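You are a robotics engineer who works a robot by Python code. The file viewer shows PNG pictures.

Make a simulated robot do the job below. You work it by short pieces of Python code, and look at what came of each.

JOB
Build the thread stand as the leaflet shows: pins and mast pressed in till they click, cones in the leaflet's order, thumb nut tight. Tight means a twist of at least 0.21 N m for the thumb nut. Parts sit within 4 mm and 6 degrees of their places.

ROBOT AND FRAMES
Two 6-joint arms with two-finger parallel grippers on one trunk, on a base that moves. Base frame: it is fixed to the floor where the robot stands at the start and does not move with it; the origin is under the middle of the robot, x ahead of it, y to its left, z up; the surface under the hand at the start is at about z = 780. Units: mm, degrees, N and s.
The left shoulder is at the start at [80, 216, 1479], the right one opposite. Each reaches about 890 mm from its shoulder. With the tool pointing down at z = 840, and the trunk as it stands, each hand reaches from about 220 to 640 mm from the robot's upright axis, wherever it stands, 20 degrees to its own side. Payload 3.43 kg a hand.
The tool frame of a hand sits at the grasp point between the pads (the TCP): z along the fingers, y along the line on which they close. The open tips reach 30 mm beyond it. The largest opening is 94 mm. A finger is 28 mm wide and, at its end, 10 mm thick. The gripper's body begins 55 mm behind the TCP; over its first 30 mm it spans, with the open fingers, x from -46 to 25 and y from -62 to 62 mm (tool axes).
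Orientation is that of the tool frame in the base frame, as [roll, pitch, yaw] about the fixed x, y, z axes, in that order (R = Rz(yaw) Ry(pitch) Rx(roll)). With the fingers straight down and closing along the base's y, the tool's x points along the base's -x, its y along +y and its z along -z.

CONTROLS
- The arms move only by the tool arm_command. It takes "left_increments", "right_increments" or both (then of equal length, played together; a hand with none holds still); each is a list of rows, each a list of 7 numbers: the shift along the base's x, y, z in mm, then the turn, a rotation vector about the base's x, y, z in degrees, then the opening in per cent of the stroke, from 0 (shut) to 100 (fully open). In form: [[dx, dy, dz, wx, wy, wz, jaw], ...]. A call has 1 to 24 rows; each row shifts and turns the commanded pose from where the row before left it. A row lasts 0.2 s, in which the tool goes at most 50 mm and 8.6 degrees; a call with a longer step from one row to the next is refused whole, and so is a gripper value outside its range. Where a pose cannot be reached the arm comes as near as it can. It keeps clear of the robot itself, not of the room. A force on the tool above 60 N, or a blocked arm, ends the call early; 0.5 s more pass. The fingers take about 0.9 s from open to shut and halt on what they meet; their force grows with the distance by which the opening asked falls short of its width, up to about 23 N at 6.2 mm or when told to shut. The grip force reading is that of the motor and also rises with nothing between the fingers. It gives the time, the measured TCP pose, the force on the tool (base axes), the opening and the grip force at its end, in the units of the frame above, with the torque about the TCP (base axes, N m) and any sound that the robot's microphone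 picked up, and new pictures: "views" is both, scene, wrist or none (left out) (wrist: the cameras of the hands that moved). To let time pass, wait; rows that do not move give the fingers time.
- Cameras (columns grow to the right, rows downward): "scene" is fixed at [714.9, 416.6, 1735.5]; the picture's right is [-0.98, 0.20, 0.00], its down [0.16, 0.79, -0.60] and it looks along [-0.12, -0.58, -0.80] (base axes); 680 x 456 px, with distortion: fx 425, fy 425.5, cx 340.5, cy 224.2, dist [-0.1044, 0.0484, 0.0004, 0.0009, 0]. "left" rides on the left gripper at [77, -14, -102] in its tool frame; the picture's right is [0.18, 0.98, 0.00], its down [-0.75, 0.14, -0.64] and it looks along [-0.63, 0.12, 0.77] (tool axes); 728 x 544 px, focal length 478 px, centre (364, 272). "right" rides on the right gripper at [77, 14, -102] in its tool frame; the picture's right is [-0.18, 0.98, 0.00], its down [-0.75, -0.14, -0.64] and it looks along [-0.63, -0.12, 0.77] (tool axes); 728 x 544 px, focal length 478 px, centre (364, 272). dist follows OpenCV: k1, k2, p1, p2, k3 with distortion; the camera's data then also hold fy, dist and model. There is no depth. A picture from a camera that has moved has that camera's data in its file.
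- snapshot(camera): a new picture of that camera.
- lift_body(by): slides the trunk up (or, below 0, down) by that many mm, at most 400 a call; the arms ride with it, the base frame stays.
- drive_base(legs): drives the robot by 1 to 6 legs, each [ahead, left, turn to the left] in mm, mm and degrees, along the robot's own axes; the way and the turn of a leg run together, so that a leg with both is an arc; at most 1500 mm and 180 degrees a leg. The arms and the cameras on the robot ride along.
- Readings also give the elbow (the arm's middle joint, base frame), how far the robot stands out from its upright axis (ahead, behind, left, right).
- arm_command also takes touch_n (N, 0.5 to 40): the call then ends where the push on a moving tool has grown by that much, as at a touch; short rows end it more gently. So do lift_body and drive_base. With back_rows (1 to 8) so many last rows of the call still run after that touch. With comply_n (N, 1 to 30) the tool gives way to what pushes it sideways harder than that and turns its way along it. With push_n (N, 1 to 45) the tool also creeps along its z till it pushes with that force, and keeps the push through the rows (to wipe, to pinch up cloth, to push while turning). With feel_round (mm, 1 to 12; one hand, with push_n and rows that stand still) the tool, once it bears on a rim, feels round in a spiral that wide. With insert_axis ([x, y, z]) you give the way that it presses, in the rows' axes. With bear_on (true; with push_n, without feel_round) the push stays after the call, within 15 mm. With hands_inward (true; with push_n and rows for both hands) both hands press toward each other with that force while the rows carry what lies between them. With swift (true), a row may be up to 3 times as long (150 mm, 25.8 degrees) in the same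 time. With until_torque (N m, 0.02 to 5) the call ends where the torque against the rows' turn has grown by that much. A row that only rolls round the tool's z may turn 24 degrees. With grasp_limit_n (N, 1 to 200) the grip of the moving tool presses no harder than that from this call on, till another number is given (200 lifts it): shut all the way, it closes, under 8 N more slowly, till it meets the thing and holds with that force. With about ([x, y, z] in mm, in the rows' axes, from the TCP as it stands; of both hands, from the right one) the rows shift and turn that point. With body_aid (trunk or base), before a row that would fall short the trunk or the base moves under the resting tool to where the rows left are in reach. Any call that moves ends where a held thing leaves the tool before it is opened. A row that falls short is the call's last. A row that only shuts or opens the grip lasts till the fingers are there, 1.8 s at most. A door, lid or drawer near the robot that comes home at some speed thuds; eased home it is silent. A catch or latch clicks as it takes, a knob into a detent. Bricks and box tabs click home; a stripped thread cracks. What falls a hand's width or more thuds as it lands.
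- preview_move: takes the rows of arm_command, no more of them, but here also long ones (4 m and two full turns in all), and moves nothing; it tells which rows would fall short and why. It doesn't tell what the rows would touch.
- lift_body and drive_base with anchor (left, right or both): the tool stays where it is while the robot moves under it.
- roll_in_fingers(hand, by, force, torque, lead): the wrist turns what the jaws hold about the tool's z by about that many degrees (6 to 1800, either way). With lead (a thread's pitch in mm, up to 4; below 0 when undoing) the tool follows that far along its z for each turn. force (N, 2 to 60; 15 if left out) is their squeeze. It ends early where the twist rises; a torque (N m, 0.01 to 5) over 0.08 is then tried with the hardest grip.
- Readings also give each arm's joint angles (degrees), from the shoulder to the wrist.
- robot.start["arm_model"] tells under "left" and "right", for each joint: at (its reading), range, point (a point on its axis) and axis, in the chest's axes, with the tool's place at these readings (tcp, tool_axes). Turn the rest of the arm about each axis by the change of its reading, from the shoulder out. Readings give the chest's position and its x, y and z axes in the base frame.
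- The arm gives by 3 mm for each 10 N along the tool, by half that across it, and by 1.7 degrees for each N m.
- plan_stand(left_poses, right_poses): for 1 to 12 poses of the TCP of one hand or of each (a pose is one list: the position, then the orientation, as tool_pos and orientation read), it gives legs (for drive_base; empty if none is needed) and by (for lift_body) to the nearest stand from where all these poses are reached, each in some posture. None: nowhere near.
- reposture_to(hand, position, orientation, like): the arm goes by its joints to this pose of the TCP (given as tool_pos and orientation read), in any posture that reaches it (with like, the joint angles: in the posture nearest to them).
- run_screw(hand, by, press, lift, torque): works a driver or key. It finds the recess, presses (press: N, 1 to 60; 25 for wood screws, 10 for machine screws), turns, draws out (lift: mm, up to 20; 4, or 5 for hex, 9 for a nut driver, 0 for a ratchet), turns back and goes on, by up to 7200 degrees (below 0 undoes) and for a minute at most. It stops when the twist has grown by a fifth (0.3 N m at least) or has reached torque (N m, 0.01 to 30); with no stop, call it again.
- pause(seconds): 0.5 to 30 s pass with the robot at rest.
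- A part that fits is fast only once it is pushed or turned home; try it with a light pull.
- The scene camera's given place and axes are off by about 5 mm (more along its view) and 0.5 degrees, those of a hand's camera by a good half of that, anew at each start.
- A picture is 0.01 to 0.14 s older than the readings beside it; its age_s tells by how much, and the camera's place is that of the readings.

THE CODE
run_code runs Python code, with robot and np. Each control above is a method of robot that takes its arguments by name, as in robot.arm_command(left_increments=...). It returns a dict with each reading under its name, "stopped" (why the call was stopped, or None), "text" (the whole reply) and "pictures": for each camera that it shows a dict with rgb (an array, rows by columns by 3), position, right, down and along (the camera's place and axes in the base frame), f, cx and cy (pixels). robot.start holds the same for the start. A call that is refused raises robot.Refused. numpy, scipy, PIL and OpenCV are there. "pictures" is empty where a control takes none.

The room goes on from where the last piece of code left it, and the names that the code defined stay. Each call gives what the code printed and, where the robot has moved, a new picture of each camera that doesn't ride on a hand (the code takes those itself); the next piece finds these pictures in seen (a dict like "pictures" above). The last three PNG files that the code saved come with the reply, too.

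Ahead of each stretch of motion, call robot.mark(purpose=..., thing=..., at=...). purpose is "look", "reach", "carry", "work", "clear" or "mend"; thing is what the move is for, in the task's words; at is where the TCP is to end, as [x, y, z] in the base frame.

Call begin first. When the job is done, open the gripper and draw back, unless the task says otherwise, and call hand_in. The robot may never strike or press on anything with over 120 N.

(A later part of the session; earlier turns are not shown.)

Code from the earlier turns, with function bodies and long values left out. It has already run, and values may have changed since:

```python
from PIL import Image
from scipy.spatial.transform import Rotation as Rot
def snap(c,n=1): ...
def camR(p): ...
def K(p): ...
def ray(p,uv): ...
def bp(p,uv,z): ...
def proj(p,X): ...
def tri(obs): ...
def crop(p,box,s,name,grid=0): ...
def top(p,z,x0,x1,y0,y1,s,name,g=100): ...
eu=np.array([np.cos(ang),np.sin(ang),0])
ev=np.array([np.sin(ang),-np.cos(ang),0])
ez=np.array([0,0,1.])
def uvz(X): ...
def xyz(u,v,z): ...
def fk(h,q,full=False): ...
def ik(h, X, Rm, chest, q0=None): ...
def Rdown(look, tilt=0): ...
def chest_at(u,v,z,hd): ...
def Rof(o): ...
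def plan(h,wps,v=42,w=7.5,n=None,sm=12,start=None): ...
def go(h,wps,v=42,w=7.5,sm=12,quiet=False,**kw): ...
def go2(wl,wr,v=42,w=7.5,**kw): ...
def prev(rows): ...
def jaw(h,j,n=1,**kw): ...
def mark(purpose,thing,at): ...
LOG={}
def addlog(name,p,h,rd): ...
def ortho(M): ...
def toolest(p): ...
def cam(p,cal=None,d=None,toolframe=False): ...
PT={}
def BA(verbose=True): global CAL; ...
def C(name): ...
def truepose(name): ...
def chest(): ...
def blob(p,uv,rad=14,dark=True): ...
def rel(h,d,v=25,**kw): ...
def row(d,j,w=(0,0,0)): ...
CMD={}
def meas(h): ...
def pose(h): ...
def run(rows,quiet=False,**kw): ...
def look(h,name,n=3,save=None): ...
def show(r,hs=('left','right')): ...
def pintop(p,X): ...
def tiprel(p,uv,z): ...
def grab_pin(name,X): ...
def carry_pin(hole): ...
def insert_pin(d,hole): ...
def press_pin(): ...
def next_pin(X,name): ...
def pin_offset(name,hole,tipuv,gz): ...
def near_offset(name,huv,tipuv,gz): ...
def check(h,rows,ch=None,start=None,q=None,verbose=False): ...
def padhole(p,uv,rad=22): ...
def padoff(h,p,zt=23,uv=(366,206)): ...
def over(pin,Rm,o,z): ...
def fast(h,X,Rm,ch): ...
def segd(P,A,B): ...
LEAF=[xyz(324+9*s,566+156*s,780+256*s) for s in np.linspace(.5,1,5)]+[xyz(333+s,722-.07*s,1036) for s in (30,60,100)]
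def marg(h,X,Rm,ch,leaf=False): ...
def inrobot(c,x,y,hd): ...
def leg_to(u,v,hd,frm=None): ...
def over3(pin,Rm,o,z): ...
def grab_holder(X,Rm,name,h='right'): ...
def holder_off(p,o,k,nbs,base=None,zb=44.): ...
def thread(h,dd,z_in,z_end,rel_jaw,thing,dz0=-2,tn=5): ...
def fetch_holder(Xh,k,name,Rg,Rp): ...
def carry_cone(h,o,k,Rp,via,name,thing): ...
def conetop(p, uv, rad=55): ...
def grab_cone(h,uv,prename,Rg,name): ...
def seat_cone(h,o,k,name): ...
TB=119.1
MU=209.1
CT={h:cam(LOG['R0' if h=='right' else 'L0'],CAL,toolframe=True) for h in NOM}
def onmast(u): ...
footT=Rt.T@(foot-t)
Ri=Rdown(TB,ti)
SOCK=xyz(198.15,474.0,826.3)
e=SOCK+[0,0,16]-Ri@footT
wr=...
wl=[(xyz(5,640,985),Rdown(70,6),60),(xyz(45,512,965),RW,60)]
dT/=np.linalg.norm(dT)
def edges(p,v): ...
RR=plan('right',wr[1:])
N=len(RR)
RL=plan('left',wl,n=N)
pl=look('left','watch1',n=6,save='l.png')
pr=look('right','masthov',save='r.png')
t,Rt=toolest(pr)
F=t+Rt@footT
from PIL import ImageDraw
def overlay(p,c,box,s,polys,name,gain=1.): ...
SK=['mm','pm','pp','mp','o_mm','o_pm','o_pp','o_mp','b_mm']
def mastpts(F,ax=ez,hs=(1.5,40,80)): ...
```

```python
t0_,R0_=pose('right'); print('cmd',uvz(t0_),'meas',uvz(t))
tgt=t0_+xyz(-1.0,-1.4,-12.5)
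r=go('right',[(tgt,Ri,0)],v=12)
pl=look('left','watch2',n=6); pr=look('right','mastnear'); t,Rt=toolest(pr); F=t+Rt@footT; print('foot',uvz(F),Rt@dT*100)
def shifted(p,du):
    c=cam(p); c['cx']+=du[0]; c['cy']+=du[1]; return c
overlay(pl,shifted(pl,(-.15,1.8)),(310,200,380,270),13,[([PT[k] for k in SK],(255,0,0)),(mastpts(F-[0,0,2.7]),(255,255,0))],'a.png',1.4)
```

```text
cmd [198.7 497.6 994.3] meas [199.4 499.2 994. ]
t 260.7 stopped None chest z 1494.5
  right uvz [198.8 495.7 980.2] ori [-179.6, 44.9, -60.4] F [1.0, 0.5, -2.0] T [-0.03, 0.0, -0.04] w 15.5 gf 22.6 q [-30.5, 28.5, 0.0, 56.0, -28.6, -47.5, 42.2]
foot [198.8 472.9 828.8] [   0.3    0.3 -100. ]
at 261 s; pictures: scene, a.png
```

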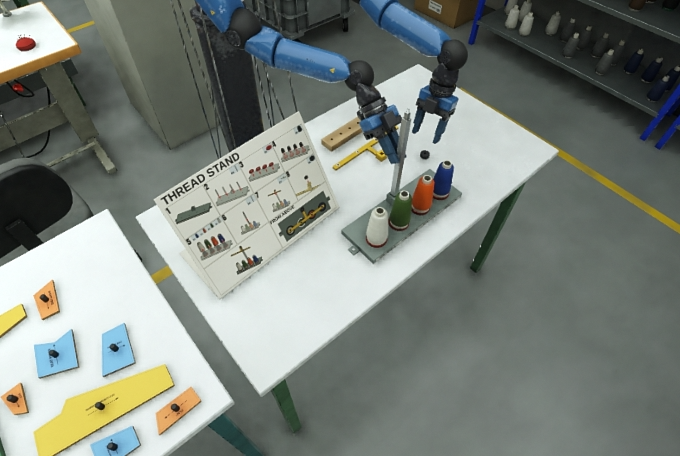

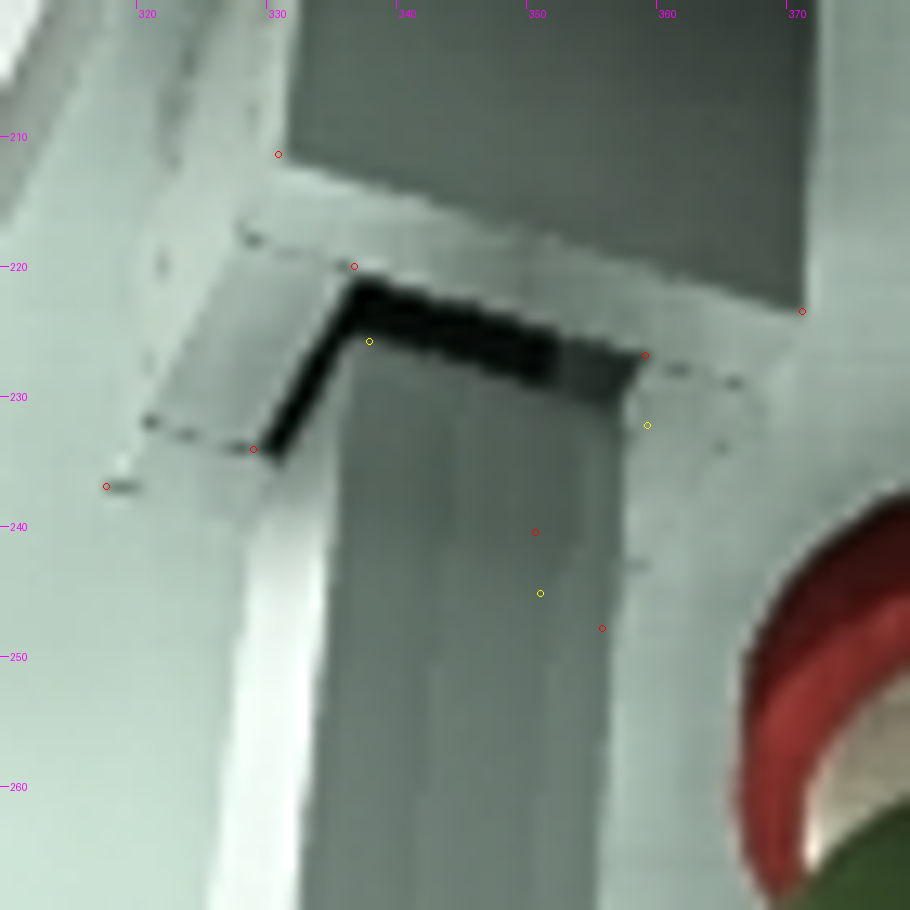

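```python
mark('work','mast',pose('right')[0]-[0,0,32])
r=run({'right':[row([0,0,-3],0),row([0,0,-4],0)]+[row([0,0,-5],0)]*3},touch_n=4)
pl=look('left','watch3',n=4); pr=look('right','mastin'); t,Rt=toolest(pr); F=t+Rt@footT; print('foot',uvz(F),Rt@dT*100)
overlay(pl,shifted(pl,(-.15,1.8)),(310,200,380,270),13,[([PT[k] for k in SK],(255,0,0))],'a.png',1.4)
```

```text
t 261.8 stopped stopped in row 3 (right hand): the force on the tool changed by as much as was asked; the commanded pose now lies on the row's line, as far along as the tool got chest z 1494.5
  right uvz [197.9 495.9 977.4] ori [-179.8, 44.9, -60.6] F [-0.5, -0.5, -1.1] T [-0.01, -0.01, 0.0] w 15.5 gf 22.5 q [-30.5, 29.0, 0.0, 54.6, -29.0, -46.7, 42.9]
  > stopped in row 3 (right hand): the force on the tool changed by as much as was asked; the commanded pose now lies on the row's line, as far along as the tool got
foot [197.6 473.7 824.7] [   0.2    0.2 -100. ]
at 262 s; pictures: scene, a.png
```

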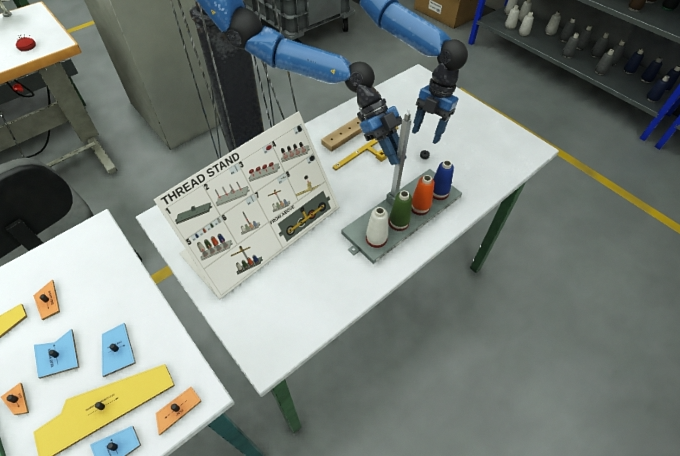

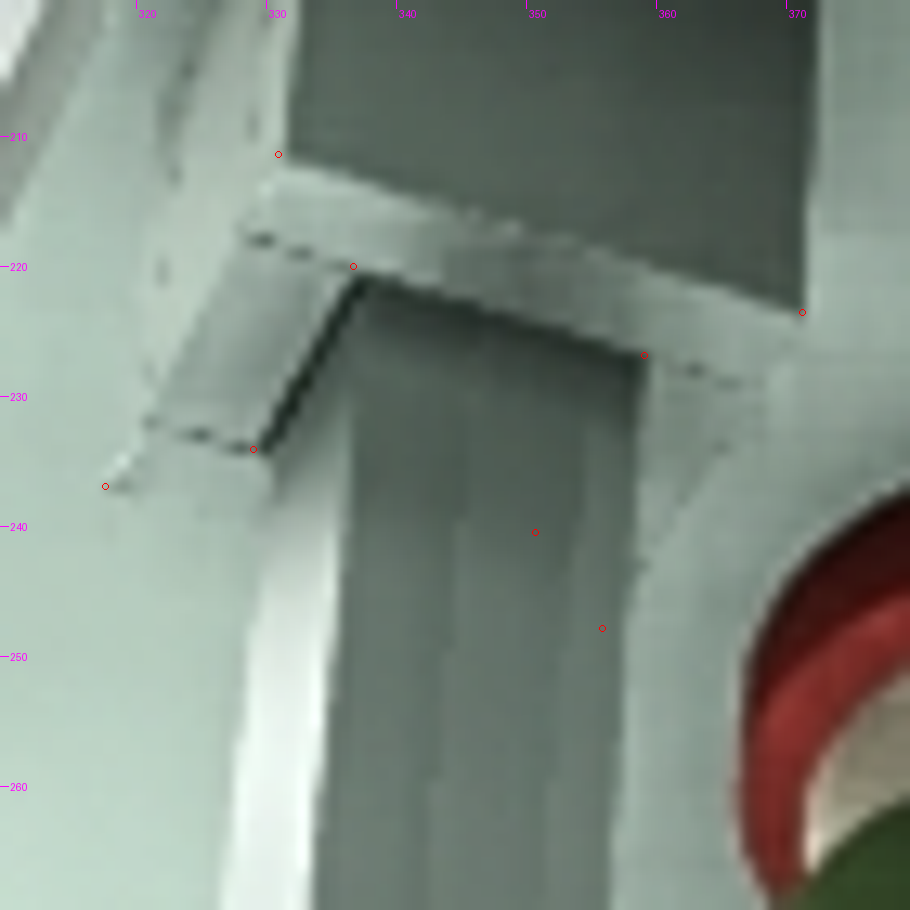

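```python
r=run({'right':[row(xyz(0.7,0.6,0.3),0),row([0,0,-4],0)]+[row([0,0,-5],0)]*3},touch_n=8)
pl=look('left','watch4',n=4); pr=look('right','mastin2'); t,Rt=toolest(pr); F=t+Rt@footT; print('foot',uvz(F),Rt@dT*100)
overlay(pl,shifted(pl,(-.15,1.8)),(310,200,380,270),13,[([PT[k] for k in SK],(255,0,0))],'a.png',1.4)
```

```text
t 263.2 stopped None chest z 1494.5
  right uvz [198.5 495.5 959. ] ori [-179.6, 44.9, -60.5] F [-0.2, 0.0, -1.5] T [-0.09, -0.05, 0.05] w 15.5 gf 22.9 q [-30.4, 30.1, 0.0, 49.3, -31.2, -43.0, 45.8]
foot [197.8 472.6 806.4] [   0.3    0.3 -100. ]
at 263 s; pictures: scene, a.png
```

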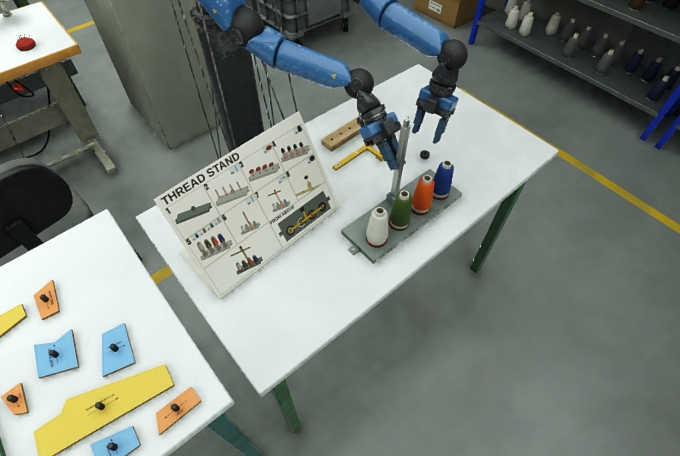

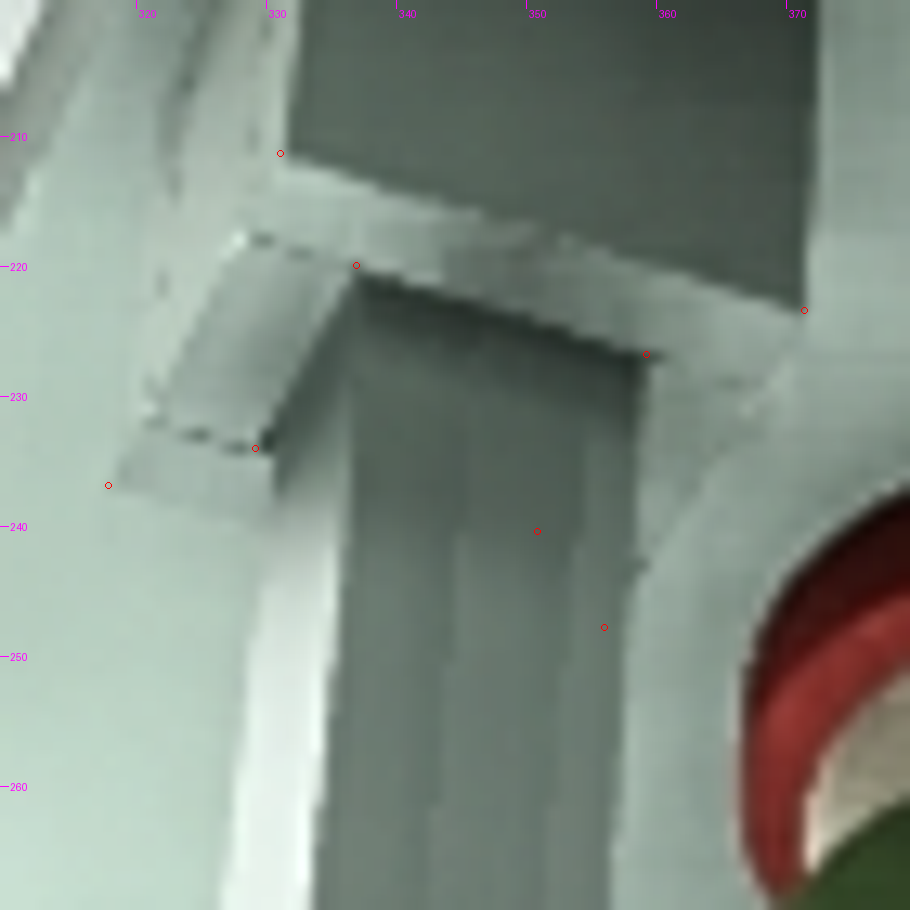

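```python
try:
    r=run({'right':[row([0,0,0],0)]*6},push_n=27,insert_axis=[0,0,-1])
except robot.Refused as ex: print('refused',ex)
pl=look('left','watch5',n=4); pr=look('right','mastpress',save='r.png'); t,Rt=toolest(pr); F=t+Rt@footT; print('foot',uvz(F),Rt@dT*100)
```

```text
t 264.8 stopped None chest z 1495.4
  right uvz [198.3 495.5 945.7] ori [-179.8, 46.7, -60.6] F [6.2, 1.0, 20.2] T [0.38, 0.16, -0.06] w 15.6 gf 23.2 q [-30.6, 31.8, 0.0, 42.5, -36.3, -37.9, 51.7]
  > heard: snap
foot [198.2 468.4 793.8] [  -1.3    2.9 -100. ]
at 265 s; pictures: scene, r.png
```

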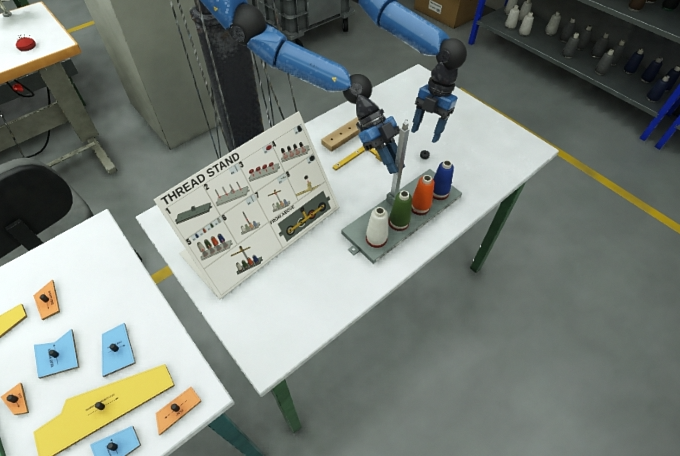

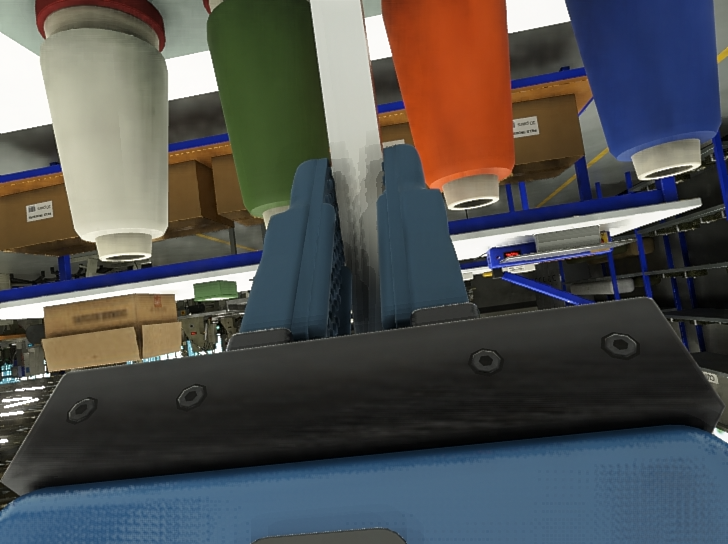

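```python
z=r['right_tool_pos'][2]
r=run({'right':[row([0,0,3.5],0),row([0,0,2.5],0)]})
if r['right_contact_force'][2]>-4.5 and r['right_tool_pos'][2]<z+3: r=run({'right':[row([0,0,2],0)]})
pl=look('left','watch6',n=4,save='l.png')
```

```text
t 265.5 stopped None chest z 1494.0
  right uvz [198.2 495.3 945.7] ori [-179.8, 46.2, -60.8] F [2.8, 0.1, 9.8] T [0.39, 0.18, -0.04] w 15.5 gf 22.8 q [-30.6, 31.4, 0.0, 43.7, -35.5, -38.7, 50.9]
t 266.0 stopped None chest z 1494.5
  right uvz [198.4 495.3 945.8] ori [-179.8, 46.0, -60.8] F [2.5, 0.0, 4.9] T [0.35, 0.18, -0.1] w 15.5 gf 23.1 q [-30.5, 31.1, 0.0, 44.3, -35.1, -38.9, 50.4]
at 266 s; pictures: scene, l.png
```

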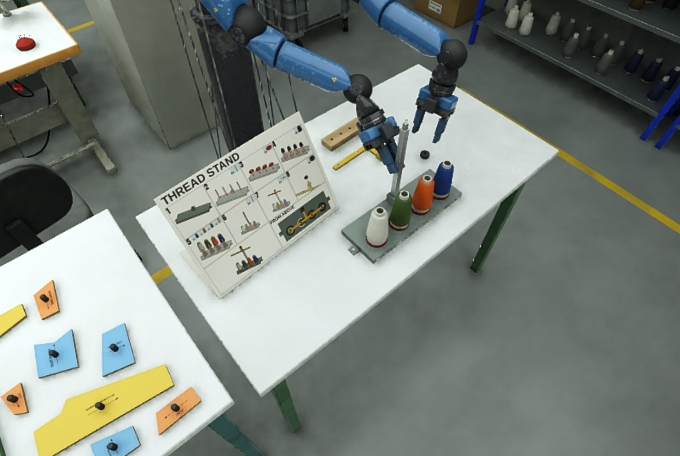

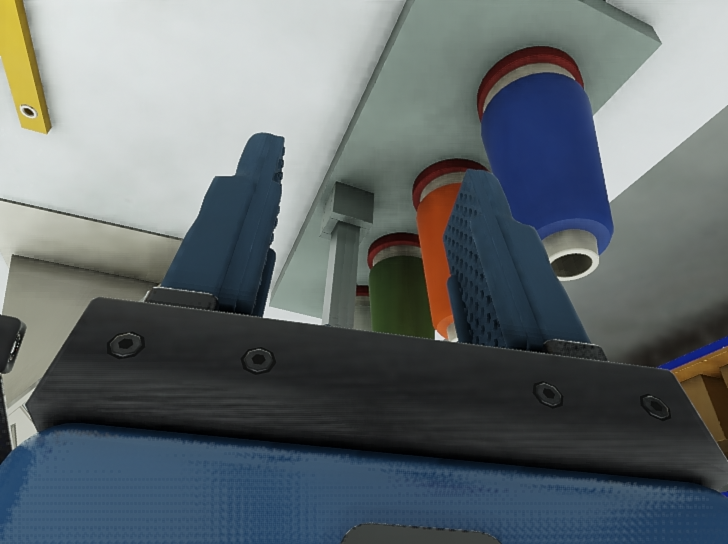

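```python
r=run({'right':[row([0,0,3],0),row([0,0,2],0)]})
```

```text
t 266.8 stopped None chest z 1494.2
  right uvz [198.4 495.3 946.1] ori [-179.9, 45.4, -60.7] F [-1.6, 2.2, -1.6] T [0.17, 0.15, -0.01] w 15.5 gf 22.9 q [-30.5, 30.9, 0.0, 45.1, -33.8, -39.8, 49.1]
at 267 s; pictures: scene
```

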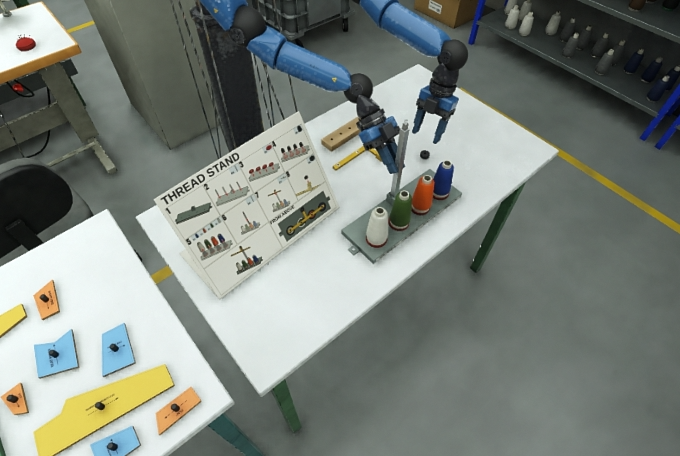

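```python
r=run({'right':[row([0,0,3],0)]})
```

```text
t 267.3 stopped None chest z 1494.2
  right uvz [198.7 493.6 945.3] ori [-179.7, 44.9, -60.6] F [0.1, -1.3, -6.7] T [-0.02, 0.08, 0.06] w 15.5 gf 23.5 q [-30.4, 31.0, 0.0, 45.4, -32.9, -40.3, 48.3]
at 267 s; pictures: scene
```

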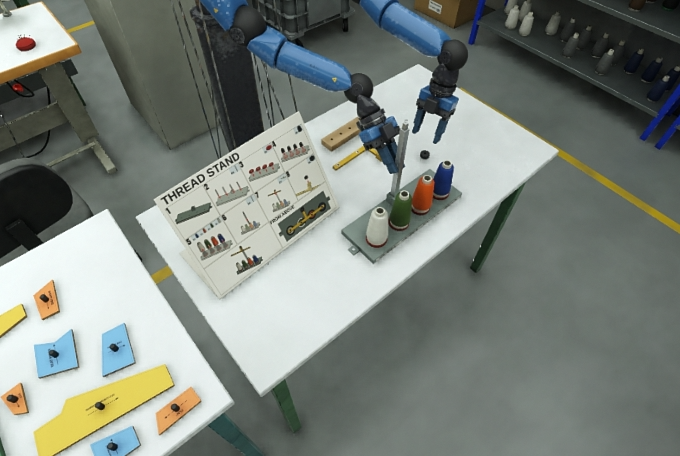

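```python
mark('clear','mast',xyz(440,885,1000))
r=run({'right':[row([0,0,-1.5],20),row([0,0,-1],50)]}); CMD.pop('right')
tr,Rc=pose('right')
hub=np.mean([PT[k] for k in('hub1','hub2','hub3','hub4')],0); eb=PT['eye4']-PT['eye1']; GH=np.degrees(np.arctan2(eb[1],eb[0])); print(uvz(hub),GH)
Rg=Rdown(GH)
wr=[(tr-75*Rc[:,2],Rc,55),(xyz(255,780,1005),Rdown(TB,20),60),(xyz(330,870,1000),Rdown(TB,6),60),(xyz(440,885,1000),Rdown(TB),60)]
wl=[(xyz(30,560,950),Rdown(38,8),56),(xyz(55,625,915),Rg,56),(np.array([hub[0],hub[1],868]),Rg,56)]
RR=plan('right',wr); N=len(RR); RL=plan('left',wl,n=N)
assert check('right',RR)&check('left',RL)
print('hand distance',np.linalg.norm((pose('left')[0]+np.cumsum(np.array(RL)[:,:3],0)-tr-np.cumsum(np.array(RR)[:,:3],0))[:,:2],axis=1))
```

```text
t 268.5 stopped None chest z 1495.7
  right uvz [198.7 496.1 946.9] ori [-179.9, 44.8, -60.6] F [0.2, -0.5, 0.5] T [0.01, 0.0, -0.02] w 46.4 gf 0.1 q [-30.3, 31.1, 0.0, 45.3, -32.8, -40.4, 48.1]
[ 88.9 635.7 796.1] 32.06105044046296
right rows 14 max step 42 ik err 0.0 min elbow r 220 min elbow z 1132 wrist -107 elbow 56..130 J7 5..45
left rows 14 max step 15 ik err 0.0 min elbow r 300 min elbow z 1162 wrist -89 elbow 49..70 J7 -84..-79
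hand distance [156.  160.7 174.6 192.9 210.5 228.6 248.5 271.  300.3 331.7 362.8 390.
 417.8 430.6]
at 268 s; pictures: scene
```

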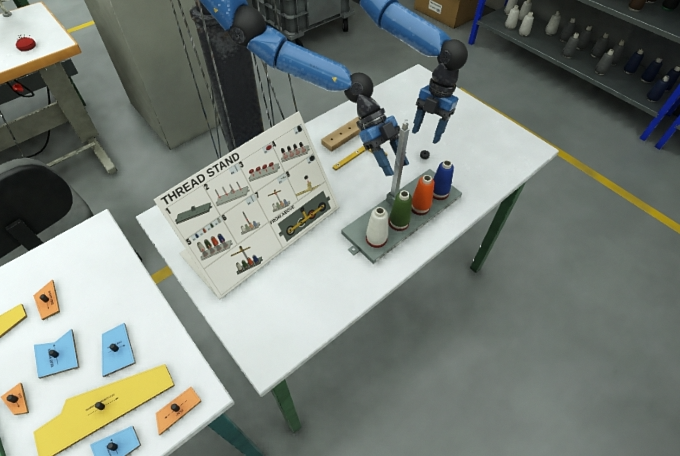

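```python
wr=[(tr-75*Rc[:,2],Rc,55),(xyz(232,790,1005),Rdown(TB,20),60),(xyz(320,875,1000),Rdown(TB,6),60),(xyz(440,885,1000),Rdown(TB),60)]
RR=plan('right',wr); N=len(RR); RL=plan('left',wl,n=N)
assert check('right',RR)&check('left',RL)
mark('reach','guide arm',[hub[0],hub[1],820])
r=run({'left':RL,'right':RR})
pl=look('left','hubpre',save='l.png'); overlay(pl,cam(pl),(300,80,440,200),7,[([PT[k] for k in('hub1','hub2','hub3','hub4')],(255,0,0))],'a.png')
```

```text
right rows 15 max step 40 ik err 0.0 min elbow r 218 min elbow z 1132 wrist -107 elbow 56..130 J7 5..45
left rows 15 max step 14 ik err 0.0 min elbow r 300 min elbow z 1162 wrist -89 elbow 48..70 J7 -84..-79
t 271.9 stopped None chest z 1495.7
  left uvz [ 88.  635.4 869.6] ori [179.7, 0.1, -147.6] F [-0.5, 0.3, -0.9] T [0.02, 0.02, 0.0] w 53.1 gf 0.0 q [-7.4, 17.9, 0.0, 62.9, 0.1, -80.5, -78.9]
  right uvz [ 437.6  885.3 1001.4] ori [-180.0, 0.1, -60.9] F [-0.2, -0.3, 0.7] T [0.05, -0.03, 0.06] w 56.7 gf 0.0 q [-6.1, -23.1, 0.0, 130.4, 0.0, -107.3, 5.6]
at 272 s; pictures: scene, l.png, a.png
```

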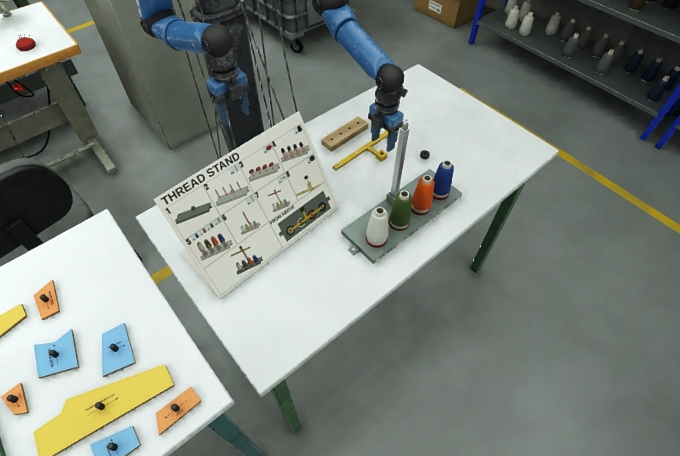

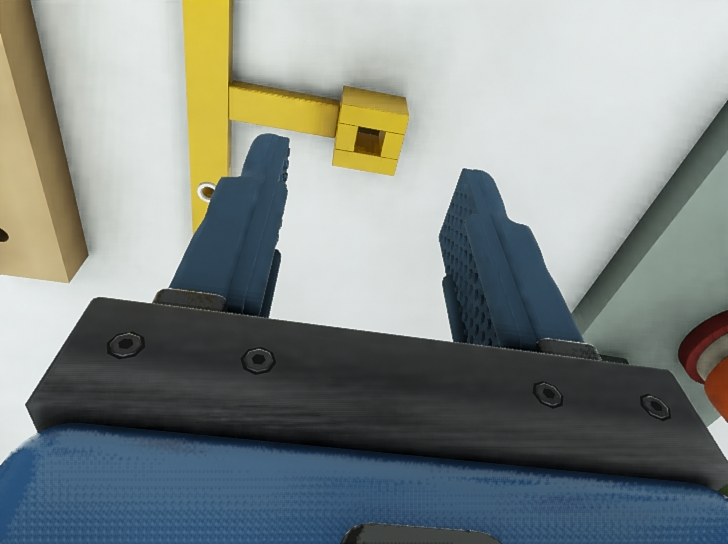

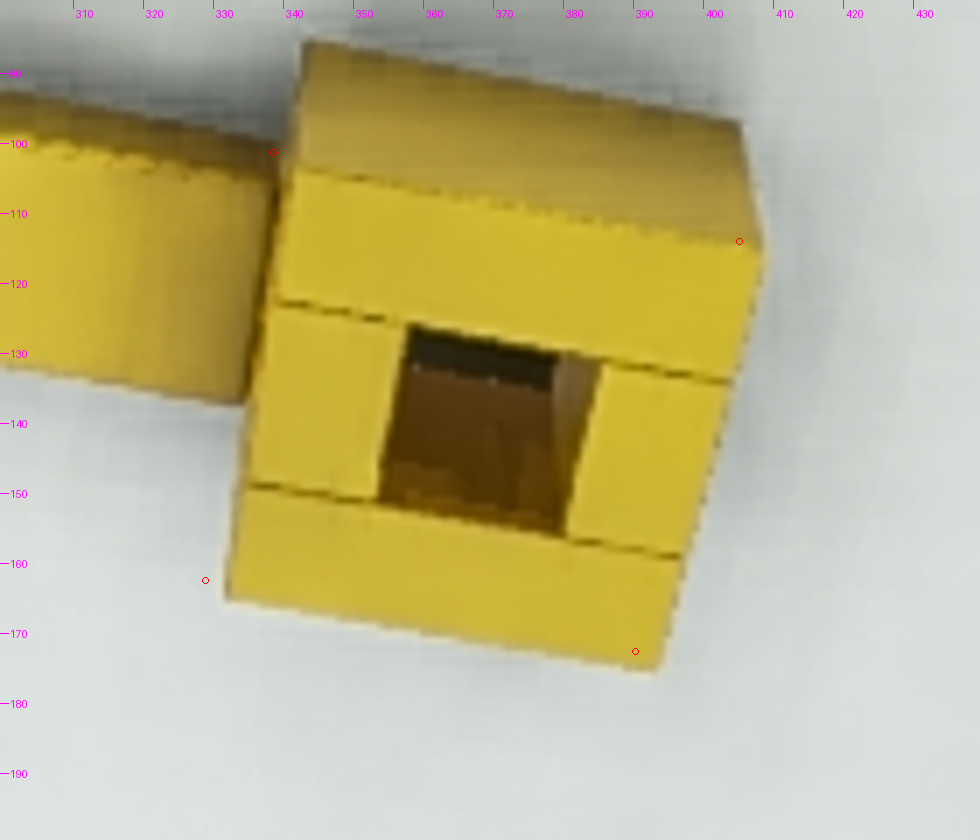

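```python
c=cam(pl); Q=bp(c,[(341.3,103.5),(408.5,114.8),(393.3,175.5),(331.7,165)],796.6); hb=Q.mean(0); dq=(Q[2]+Q[3]-Q[0]-Q[1]); print(uvz(Q),uvz(hb),np.degrees(np.arctan2(dq[1],dq[0])))
print('hole',uvz(bp(c,[(357.8,125.5),(385.5,130.8),(380.2,156.3),(353.3,151.3)],796.6)))
tgt=np.array([hb[0],hb[1],819.5])
r=go('left',[(tgt+[0,0,20],Rg,50),(tgt+[0,0,6],None,46,14)],v=28,quiet=True)
r=run({'left':[row((tgt-pose('left')[0])/2,44)]*2},touch_n=2.5)
r=jaw('left',0)
pl=look('left','hubgrip',save='l.png'); crop(pl,(310,130,430,260),7,'a.png',10)
```

```text
[[ 77.3 648.  796.6]
 [ 75.5 622.3 796.6]
 [101.6 620.8 796.6]
 [103.  646.5 796.6]] [ 89.3 634.4 796.6] 32.5269329833947
hole [[ 84.2 640.  796.6]
 [ 83.7 629.1 796.6]
 [ 94.5 628.3 796.6]
 [ 95.  639.3 796.6]]
t 274.4 stopped None chest z 1495.7
  left uvz [ 88.4 633.8 819.5] ori [-179.7, -0.1, -148.1] F [0.4, -0.1, 0.6] T [0.02, 0.03, 0.02] w 41.0 gf 0.0 q [-7.5, 23.0, 0.0, 45.5, 0.0, -68.9, -79.3]
t 275.2 stopped None chest z 1495.7
  left uvz [ 88.4 633.6 819.3] ori [-179.6, -0.1, -148.2] F [0.2, -0.2, 0.4] T [-0.02, 0.04, 0.0] w 25.7 gf 22.8 q [-7.5, 23.1, 0.0, 45.3, 0.0, -68.8, -79.3]
at 275 s; pictures: scene, l.png, a.png
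```

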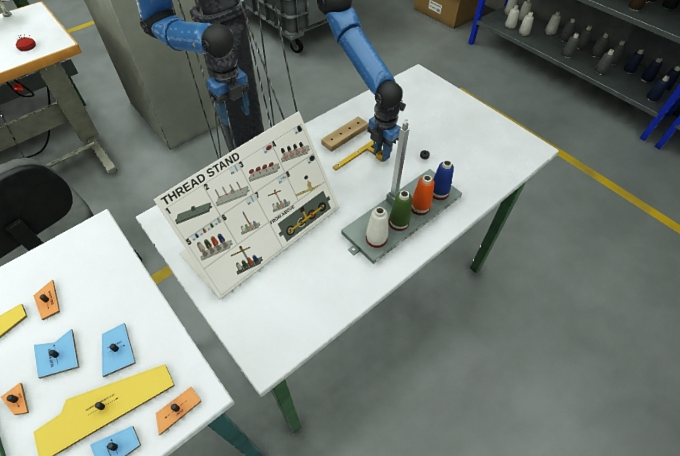

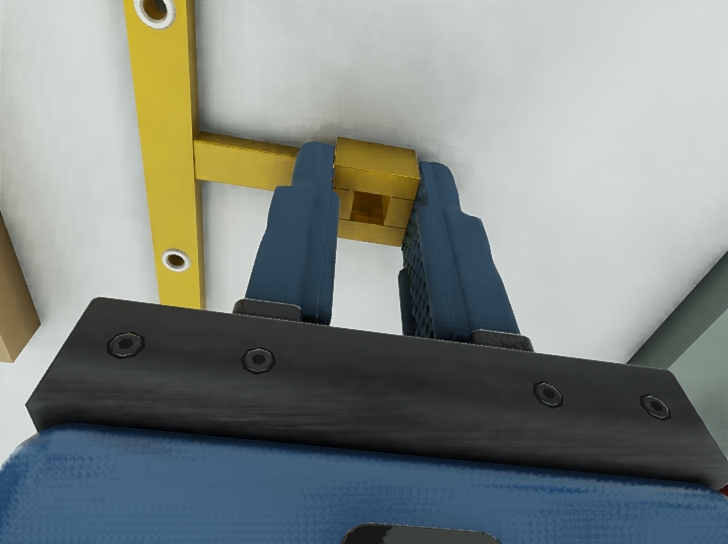

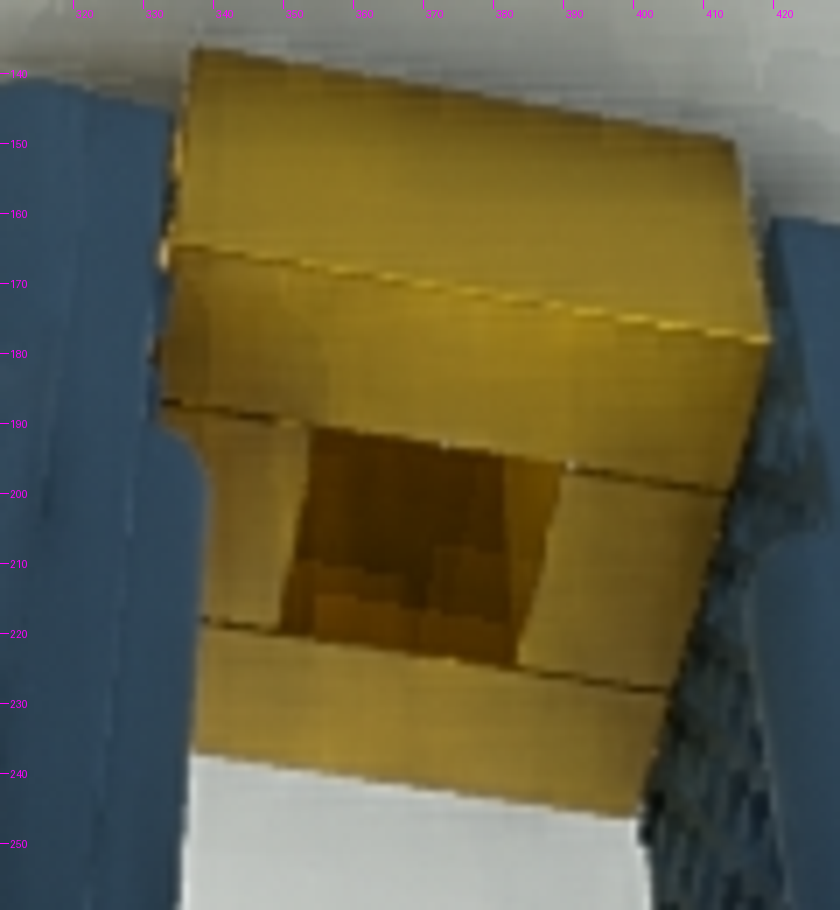

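```python
t,Rt=toolest(pl); HZ=t[2]-796.6; HQ=bp(CT['left'],[(353.8,190.3),(389.7,195.8),(383,224.7),(349.2,220)],HZ); oA=HQ.mean(0); print(HQ,oA,uvz(t))
print('bottom',bp(CT['left'],[(337,136.5),(414.5,149.5)],HZ+19.5), 'eyes',bp(CT['left'],[(155,8),(176,260)],HZ+11))
GP=np.array([[x,-65,HZ+14] for x in np.linspace(-140,140,15)]+[[0,y,HZ+14] for y in(-45,-25,0)])
Rf=Rdown(MU); MT=xyz(198.15,474,1096.6); e=over(MT,Rf,oA,t[2]-779.7+1096.6+8); print(uvz(e))
tl=pose('left')[0]
wl=[(tl+[0,0,30],Rg,0,20),(xyz(70,632,915),Rdown(GH+15),0),(xyz(25,615,1010),Rdown(GH+90),0),(xyz(5,560,1085),Rdown(GH+160),0),(xyz(12,500,1146),Rf,0),(xyz(160,476,1152),Rf,0),(e,Rf,0,22)]
RL=plan('left',wl,w=8.2); ok=check('left',RL)
tt,Rc=pose('left'); out=[]
for a in RL:
    tt=tt+np.array(a[:3]); Rc=Rot.from_rotvec(np.radians(a[3:6])).as_matrix()@Rc; G=tt+GP@Rc.T
    out.append((min(segd(g,SOCK,MT) for g in G),min(np.linalg.norm(g-P) for g in G for P in LEAF),uvz(tt)[2]))
print(np.array(out).T, len(RL), max(np.linalg.norm(np.array(RL)[:,3:6],axis=1)))
```

```text
[[ 4.4 -5.7 23.2]
 [ 4.5  5.5 23.2]
 [-6.3  5.7 23.2]
 [-6.5 -5.3 23.2]] [-1.   0.1 23.2] [ 87.9 634.2 819.8]
bottom [[ 11.8 -12.7  42.7]
 [ 12.   13.2  42.7]] eyes [[ 41.7 -64.5  34.2]
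 [-42.9 -64.4  34.2]]
[ 199.1  473.9 1144.7]
left rows 30 max step 41 ik err 0.0 min elbow r 299 min elbow z 1159 wrist -113 elbow 47..86 J7 -79..106
[[ 196.7  194.7  197.8  174.7  150.8  126.8  103.3   82.1   66.3   61.2
    69.8   88.2  111.5  130.6  143.7  150.5  151.2  145.8  134.7  118.1
    96.    68.9   42.6   56.1   48.    54.8   61.5   34.3   15.3   10.9]
 [ 157.7  143.1  119.3  109.6  113.3  125.4  143.8  166.5  191.5  213.
   229.3  238.4  237.7  224.9  207.5  194.1  186.1  184.   189.1  201.1
   218.9  244.4  287.6  329.6  320.6  311.7  308.   298.9  286.8  281.8]
 [ 830.2  851.9  885.4  915.3  926.8  937.   947.2  957.4  967.6  977.8
   988.   998.2 1008.3 1017.3 1025.9 1034.5 1043.2 1051.8 1060.4 1069.
  1077.7 1090.5 1118.2 1143.3 1147.7 1149.4 1151.  1150.4 1146.5 1144.7]] 30 8.05153303605214
at 275 s; pictures: none, as the robot has not moved
```

```python
wl=[(tl+[0,0,30],Rg,0,20),(xyz(66,634,915),Rdown(GH+15),0),(xyz(15,620,1010),Rdown(GH+90),0),(xyz(-8,562,1085),Rdown(GH+160),0),(xyz(0,500,1146),Rf,0),(xyz(160,476,1152),Rf,0),(e,Rf,0,22)]
RL=plan('left',wl,w=8.2); assert check('left',RL)
mark('carry','guide arm',e-[0,0,37])
r=run({'left':RL[:7]}); p=look('left','hublift',save='b.png')
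print(blob(p,(176,260),9),blob(LOG['hubgrip'],(176,260),9))
if np.linalg.norm(np.array(blob(p,(176,260),9)[0])-blob(LOG['hubgrip'],(176,260),9)[0])<5:
    r=run({'left':RL[7:]})
    pl=look('left','hubhov',n=6,save='l.png'); t,Rt=toolest(pl); print(uvz(t+Rt@oA))
    overlay(pl,cam(pl),(310,20,430,260),5,[([MT-[0,0,2.7]]+[MT+xyz(a*8,b*8,-32) for a in(-1,1) for b in(-1,1)]+[MT+xyz(8,b*8,-150) for b in(-1,1)],(255,0,0))],'a.png')
```

```text
left rows 30 max step 42 ik err 0.0 min elbow r 298 min elbow z 1158 wrist -113 elbow 47..87 J7 -79..106
t 277.1 stopped None chest z 1494.2
  left uvz [ 46.7 629.7 946.5] ori [179.6, -0.1, -107.2] F [0.0, -0.1, -0.7] T [0.0, -0.03, -0.01] w 25.7 gf 22.9 q [-2.3, 16.0, 0.0, 79.8, -0.3, -95.6, -43.4]
((np.float64(175.3548387096774), np.float64(260.46451612903223)), np.float64(14.048207338801282)) ((np.float64(175.27891156462584), np.float64(260.1020408163265)), np.float64(13.680870333281758))
t 282.3 stopped None chest z 1494.2
  left uvz [ 200.7  476.  1147.4] ori [179.7, -0.2, 29.2] F [-0.5, -0.5, 0.1] T [-0.05, -0.01, 0.0] w 25.7 gf 22.9 q [-15.5, 55.0, 0.0, 47.9, 0.2, -103.1, 106.1]
[ 199.9  476.6 1123.8]
at 282 s; pictures: scene, b.png, l.png, a.png
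```

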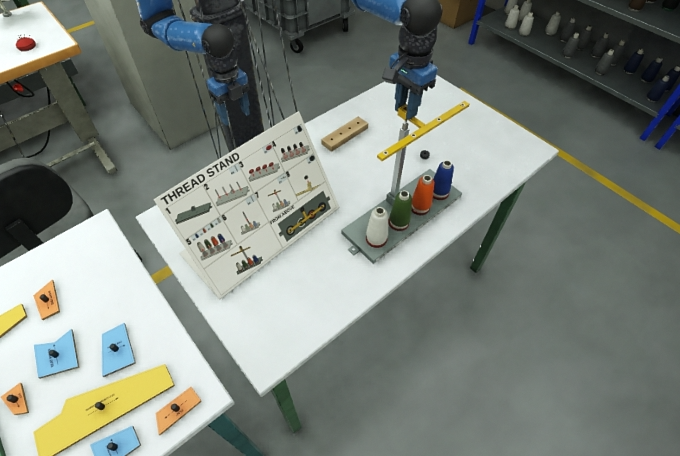

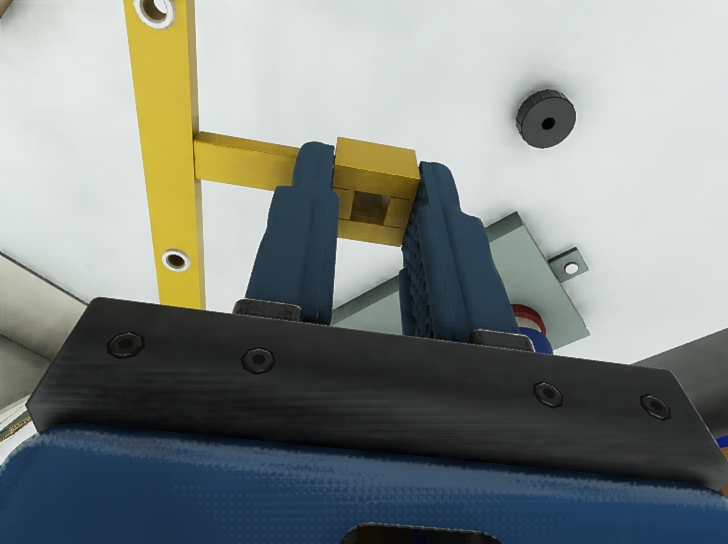

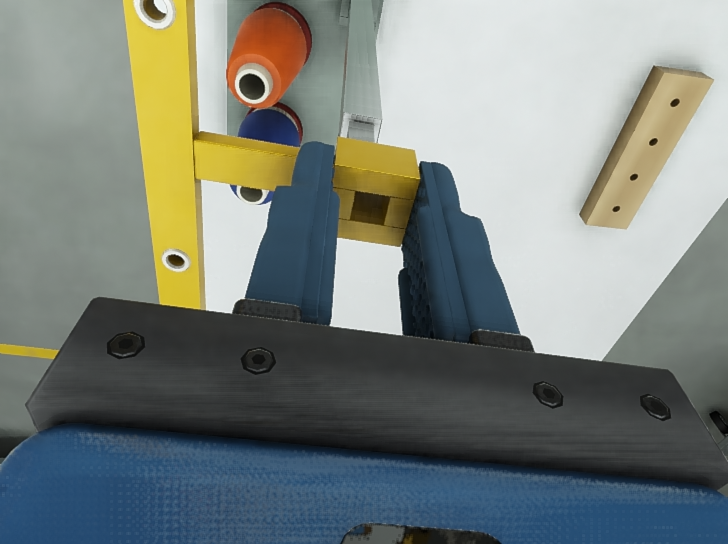

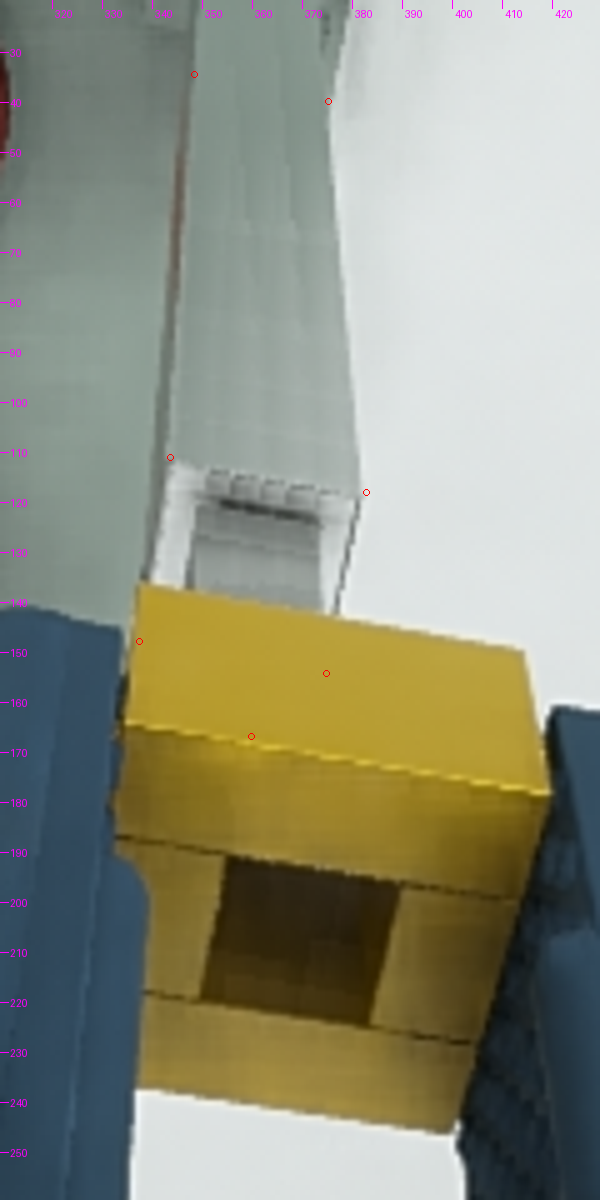

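```python
def mast_off(p,a,b):
    c=cam(p); t,Rt=toolest(p); Q=bp(c,[a,b],1064.6); ax=Q.mean(0)-8*eu; Hh=t+Rt@np.array([oA[0],oA[1],HZ+19.5]); dd=(ax-Hh)*[1,1,0]
    print('shoulder',uvz(Q),'axis',uvz(ax),'hub',uvz(Hh),'dd',uvz(dd),'cmd-meas',uvz(pose(p['hand'])[0]-t)); return dd
dd=mast_off(pl,(343.8,111.8),(382,118.6))
t0_,R0_=pose('left'); w=np.degrees(Rot.from_matrix(Rf@R0_.T).as_rotvec())
r=run({'left':[row(dd*.65+[0,0,-5],0,w),row([0,0,-5],0),row([0,0,-5],0)]},touch_n=3)
pl=look('left','hubnear',n=6); crop(pl,(320,90,420,240),7,'a.png',10)
```

```text
shoulder [[ 205.8  466.2 1064.6]
 [ 205.9  481.7 1064.6]] axis [ 197.8  473.9 1064.6] hub [ 200.   476.6 1104.3] dd [-2.1 -2.7  0. ] cmd-meas [-0.1 -0.4  0.4]
t 283.3 stopped None chest z 1494.9
  left uvz [ 198.3  474.2 1131. ] ori [-180.0, 0.3, 29.2] F [-0.3, -0.8, -0.9] T [-0.04, -0.02, 0.06] w 25.7 gf 22.8 q [-15.4, 54.8, 0.0, 45.5, -0.3, -100.3, 105.9]
at 283 s; pictures: scene, a.png
```

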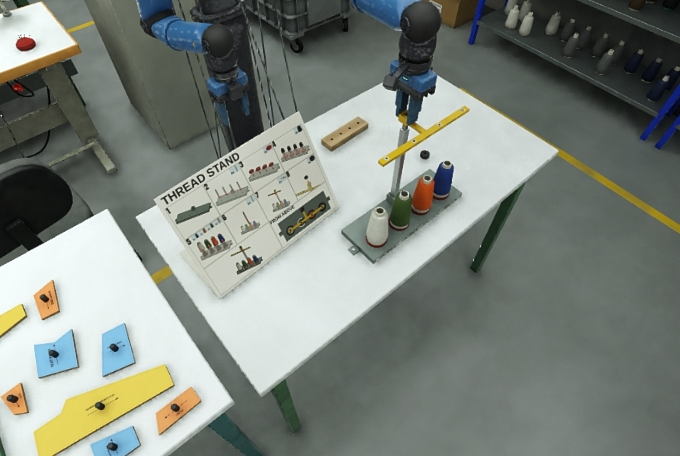

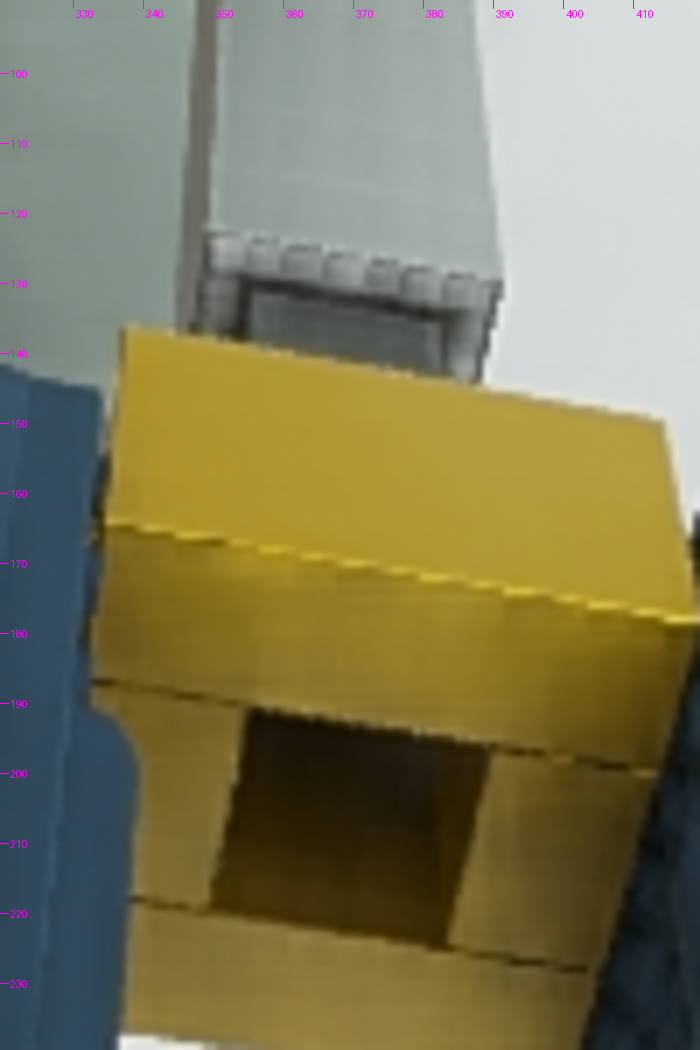

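```python
dd=mast_off(pl,(349.6,122.2),(391.3,129.6))
mark('work','guide arm',pose('left')[0]-[0,0,24])
r=run({'left':[row(dd*.7+[0,0,-2],0),row([0,0,-4],0),row([0,0,-4],0)]+[row([0,0,-5],0)]*4},touch_n=7)
pl=look('left','hubseat',n=4,save='l.png'); crop(pl,(320,90,420,260),7,'a.png',10); print(toolest(pl)[0][2])
```

```text
shoulder [[ 206.   466.4 1064.6]
 [ 206.1  482.2 1064.6]] axis [ 198.1  474.3 1064.6] hub [ 197.7  474.8 1088.4] dd [ 0.4 -0.5  0. ] cmd-meas [ 0.1 -0.5  0.8]
t 285.4 stopped stopped in row 7 (left hand): the force on the tool changed by as much as was asked; the commanded pose now lies on the row's line, as far along as the tool got chest z 1494.8
  left uvz [ 198.8  471.5 1108.1] ori [-180.0, 0.3, 29.2] F [-0.4, -0.5, 1.3] T [0.0, -0.01, 0.04] w 25.7 gf 23.7 q [-15.3, 55.1, 0.0, 40.6, -0.3, -95.8, 105.9]
  > stopped in row 7 (left hand): the force on the tool changed by as much as was asked; the commanded pose now lies on the row's line, as far along as the tool got
1107.7817017360217
at 285 s; pictures: scene, l.png, a.png
```

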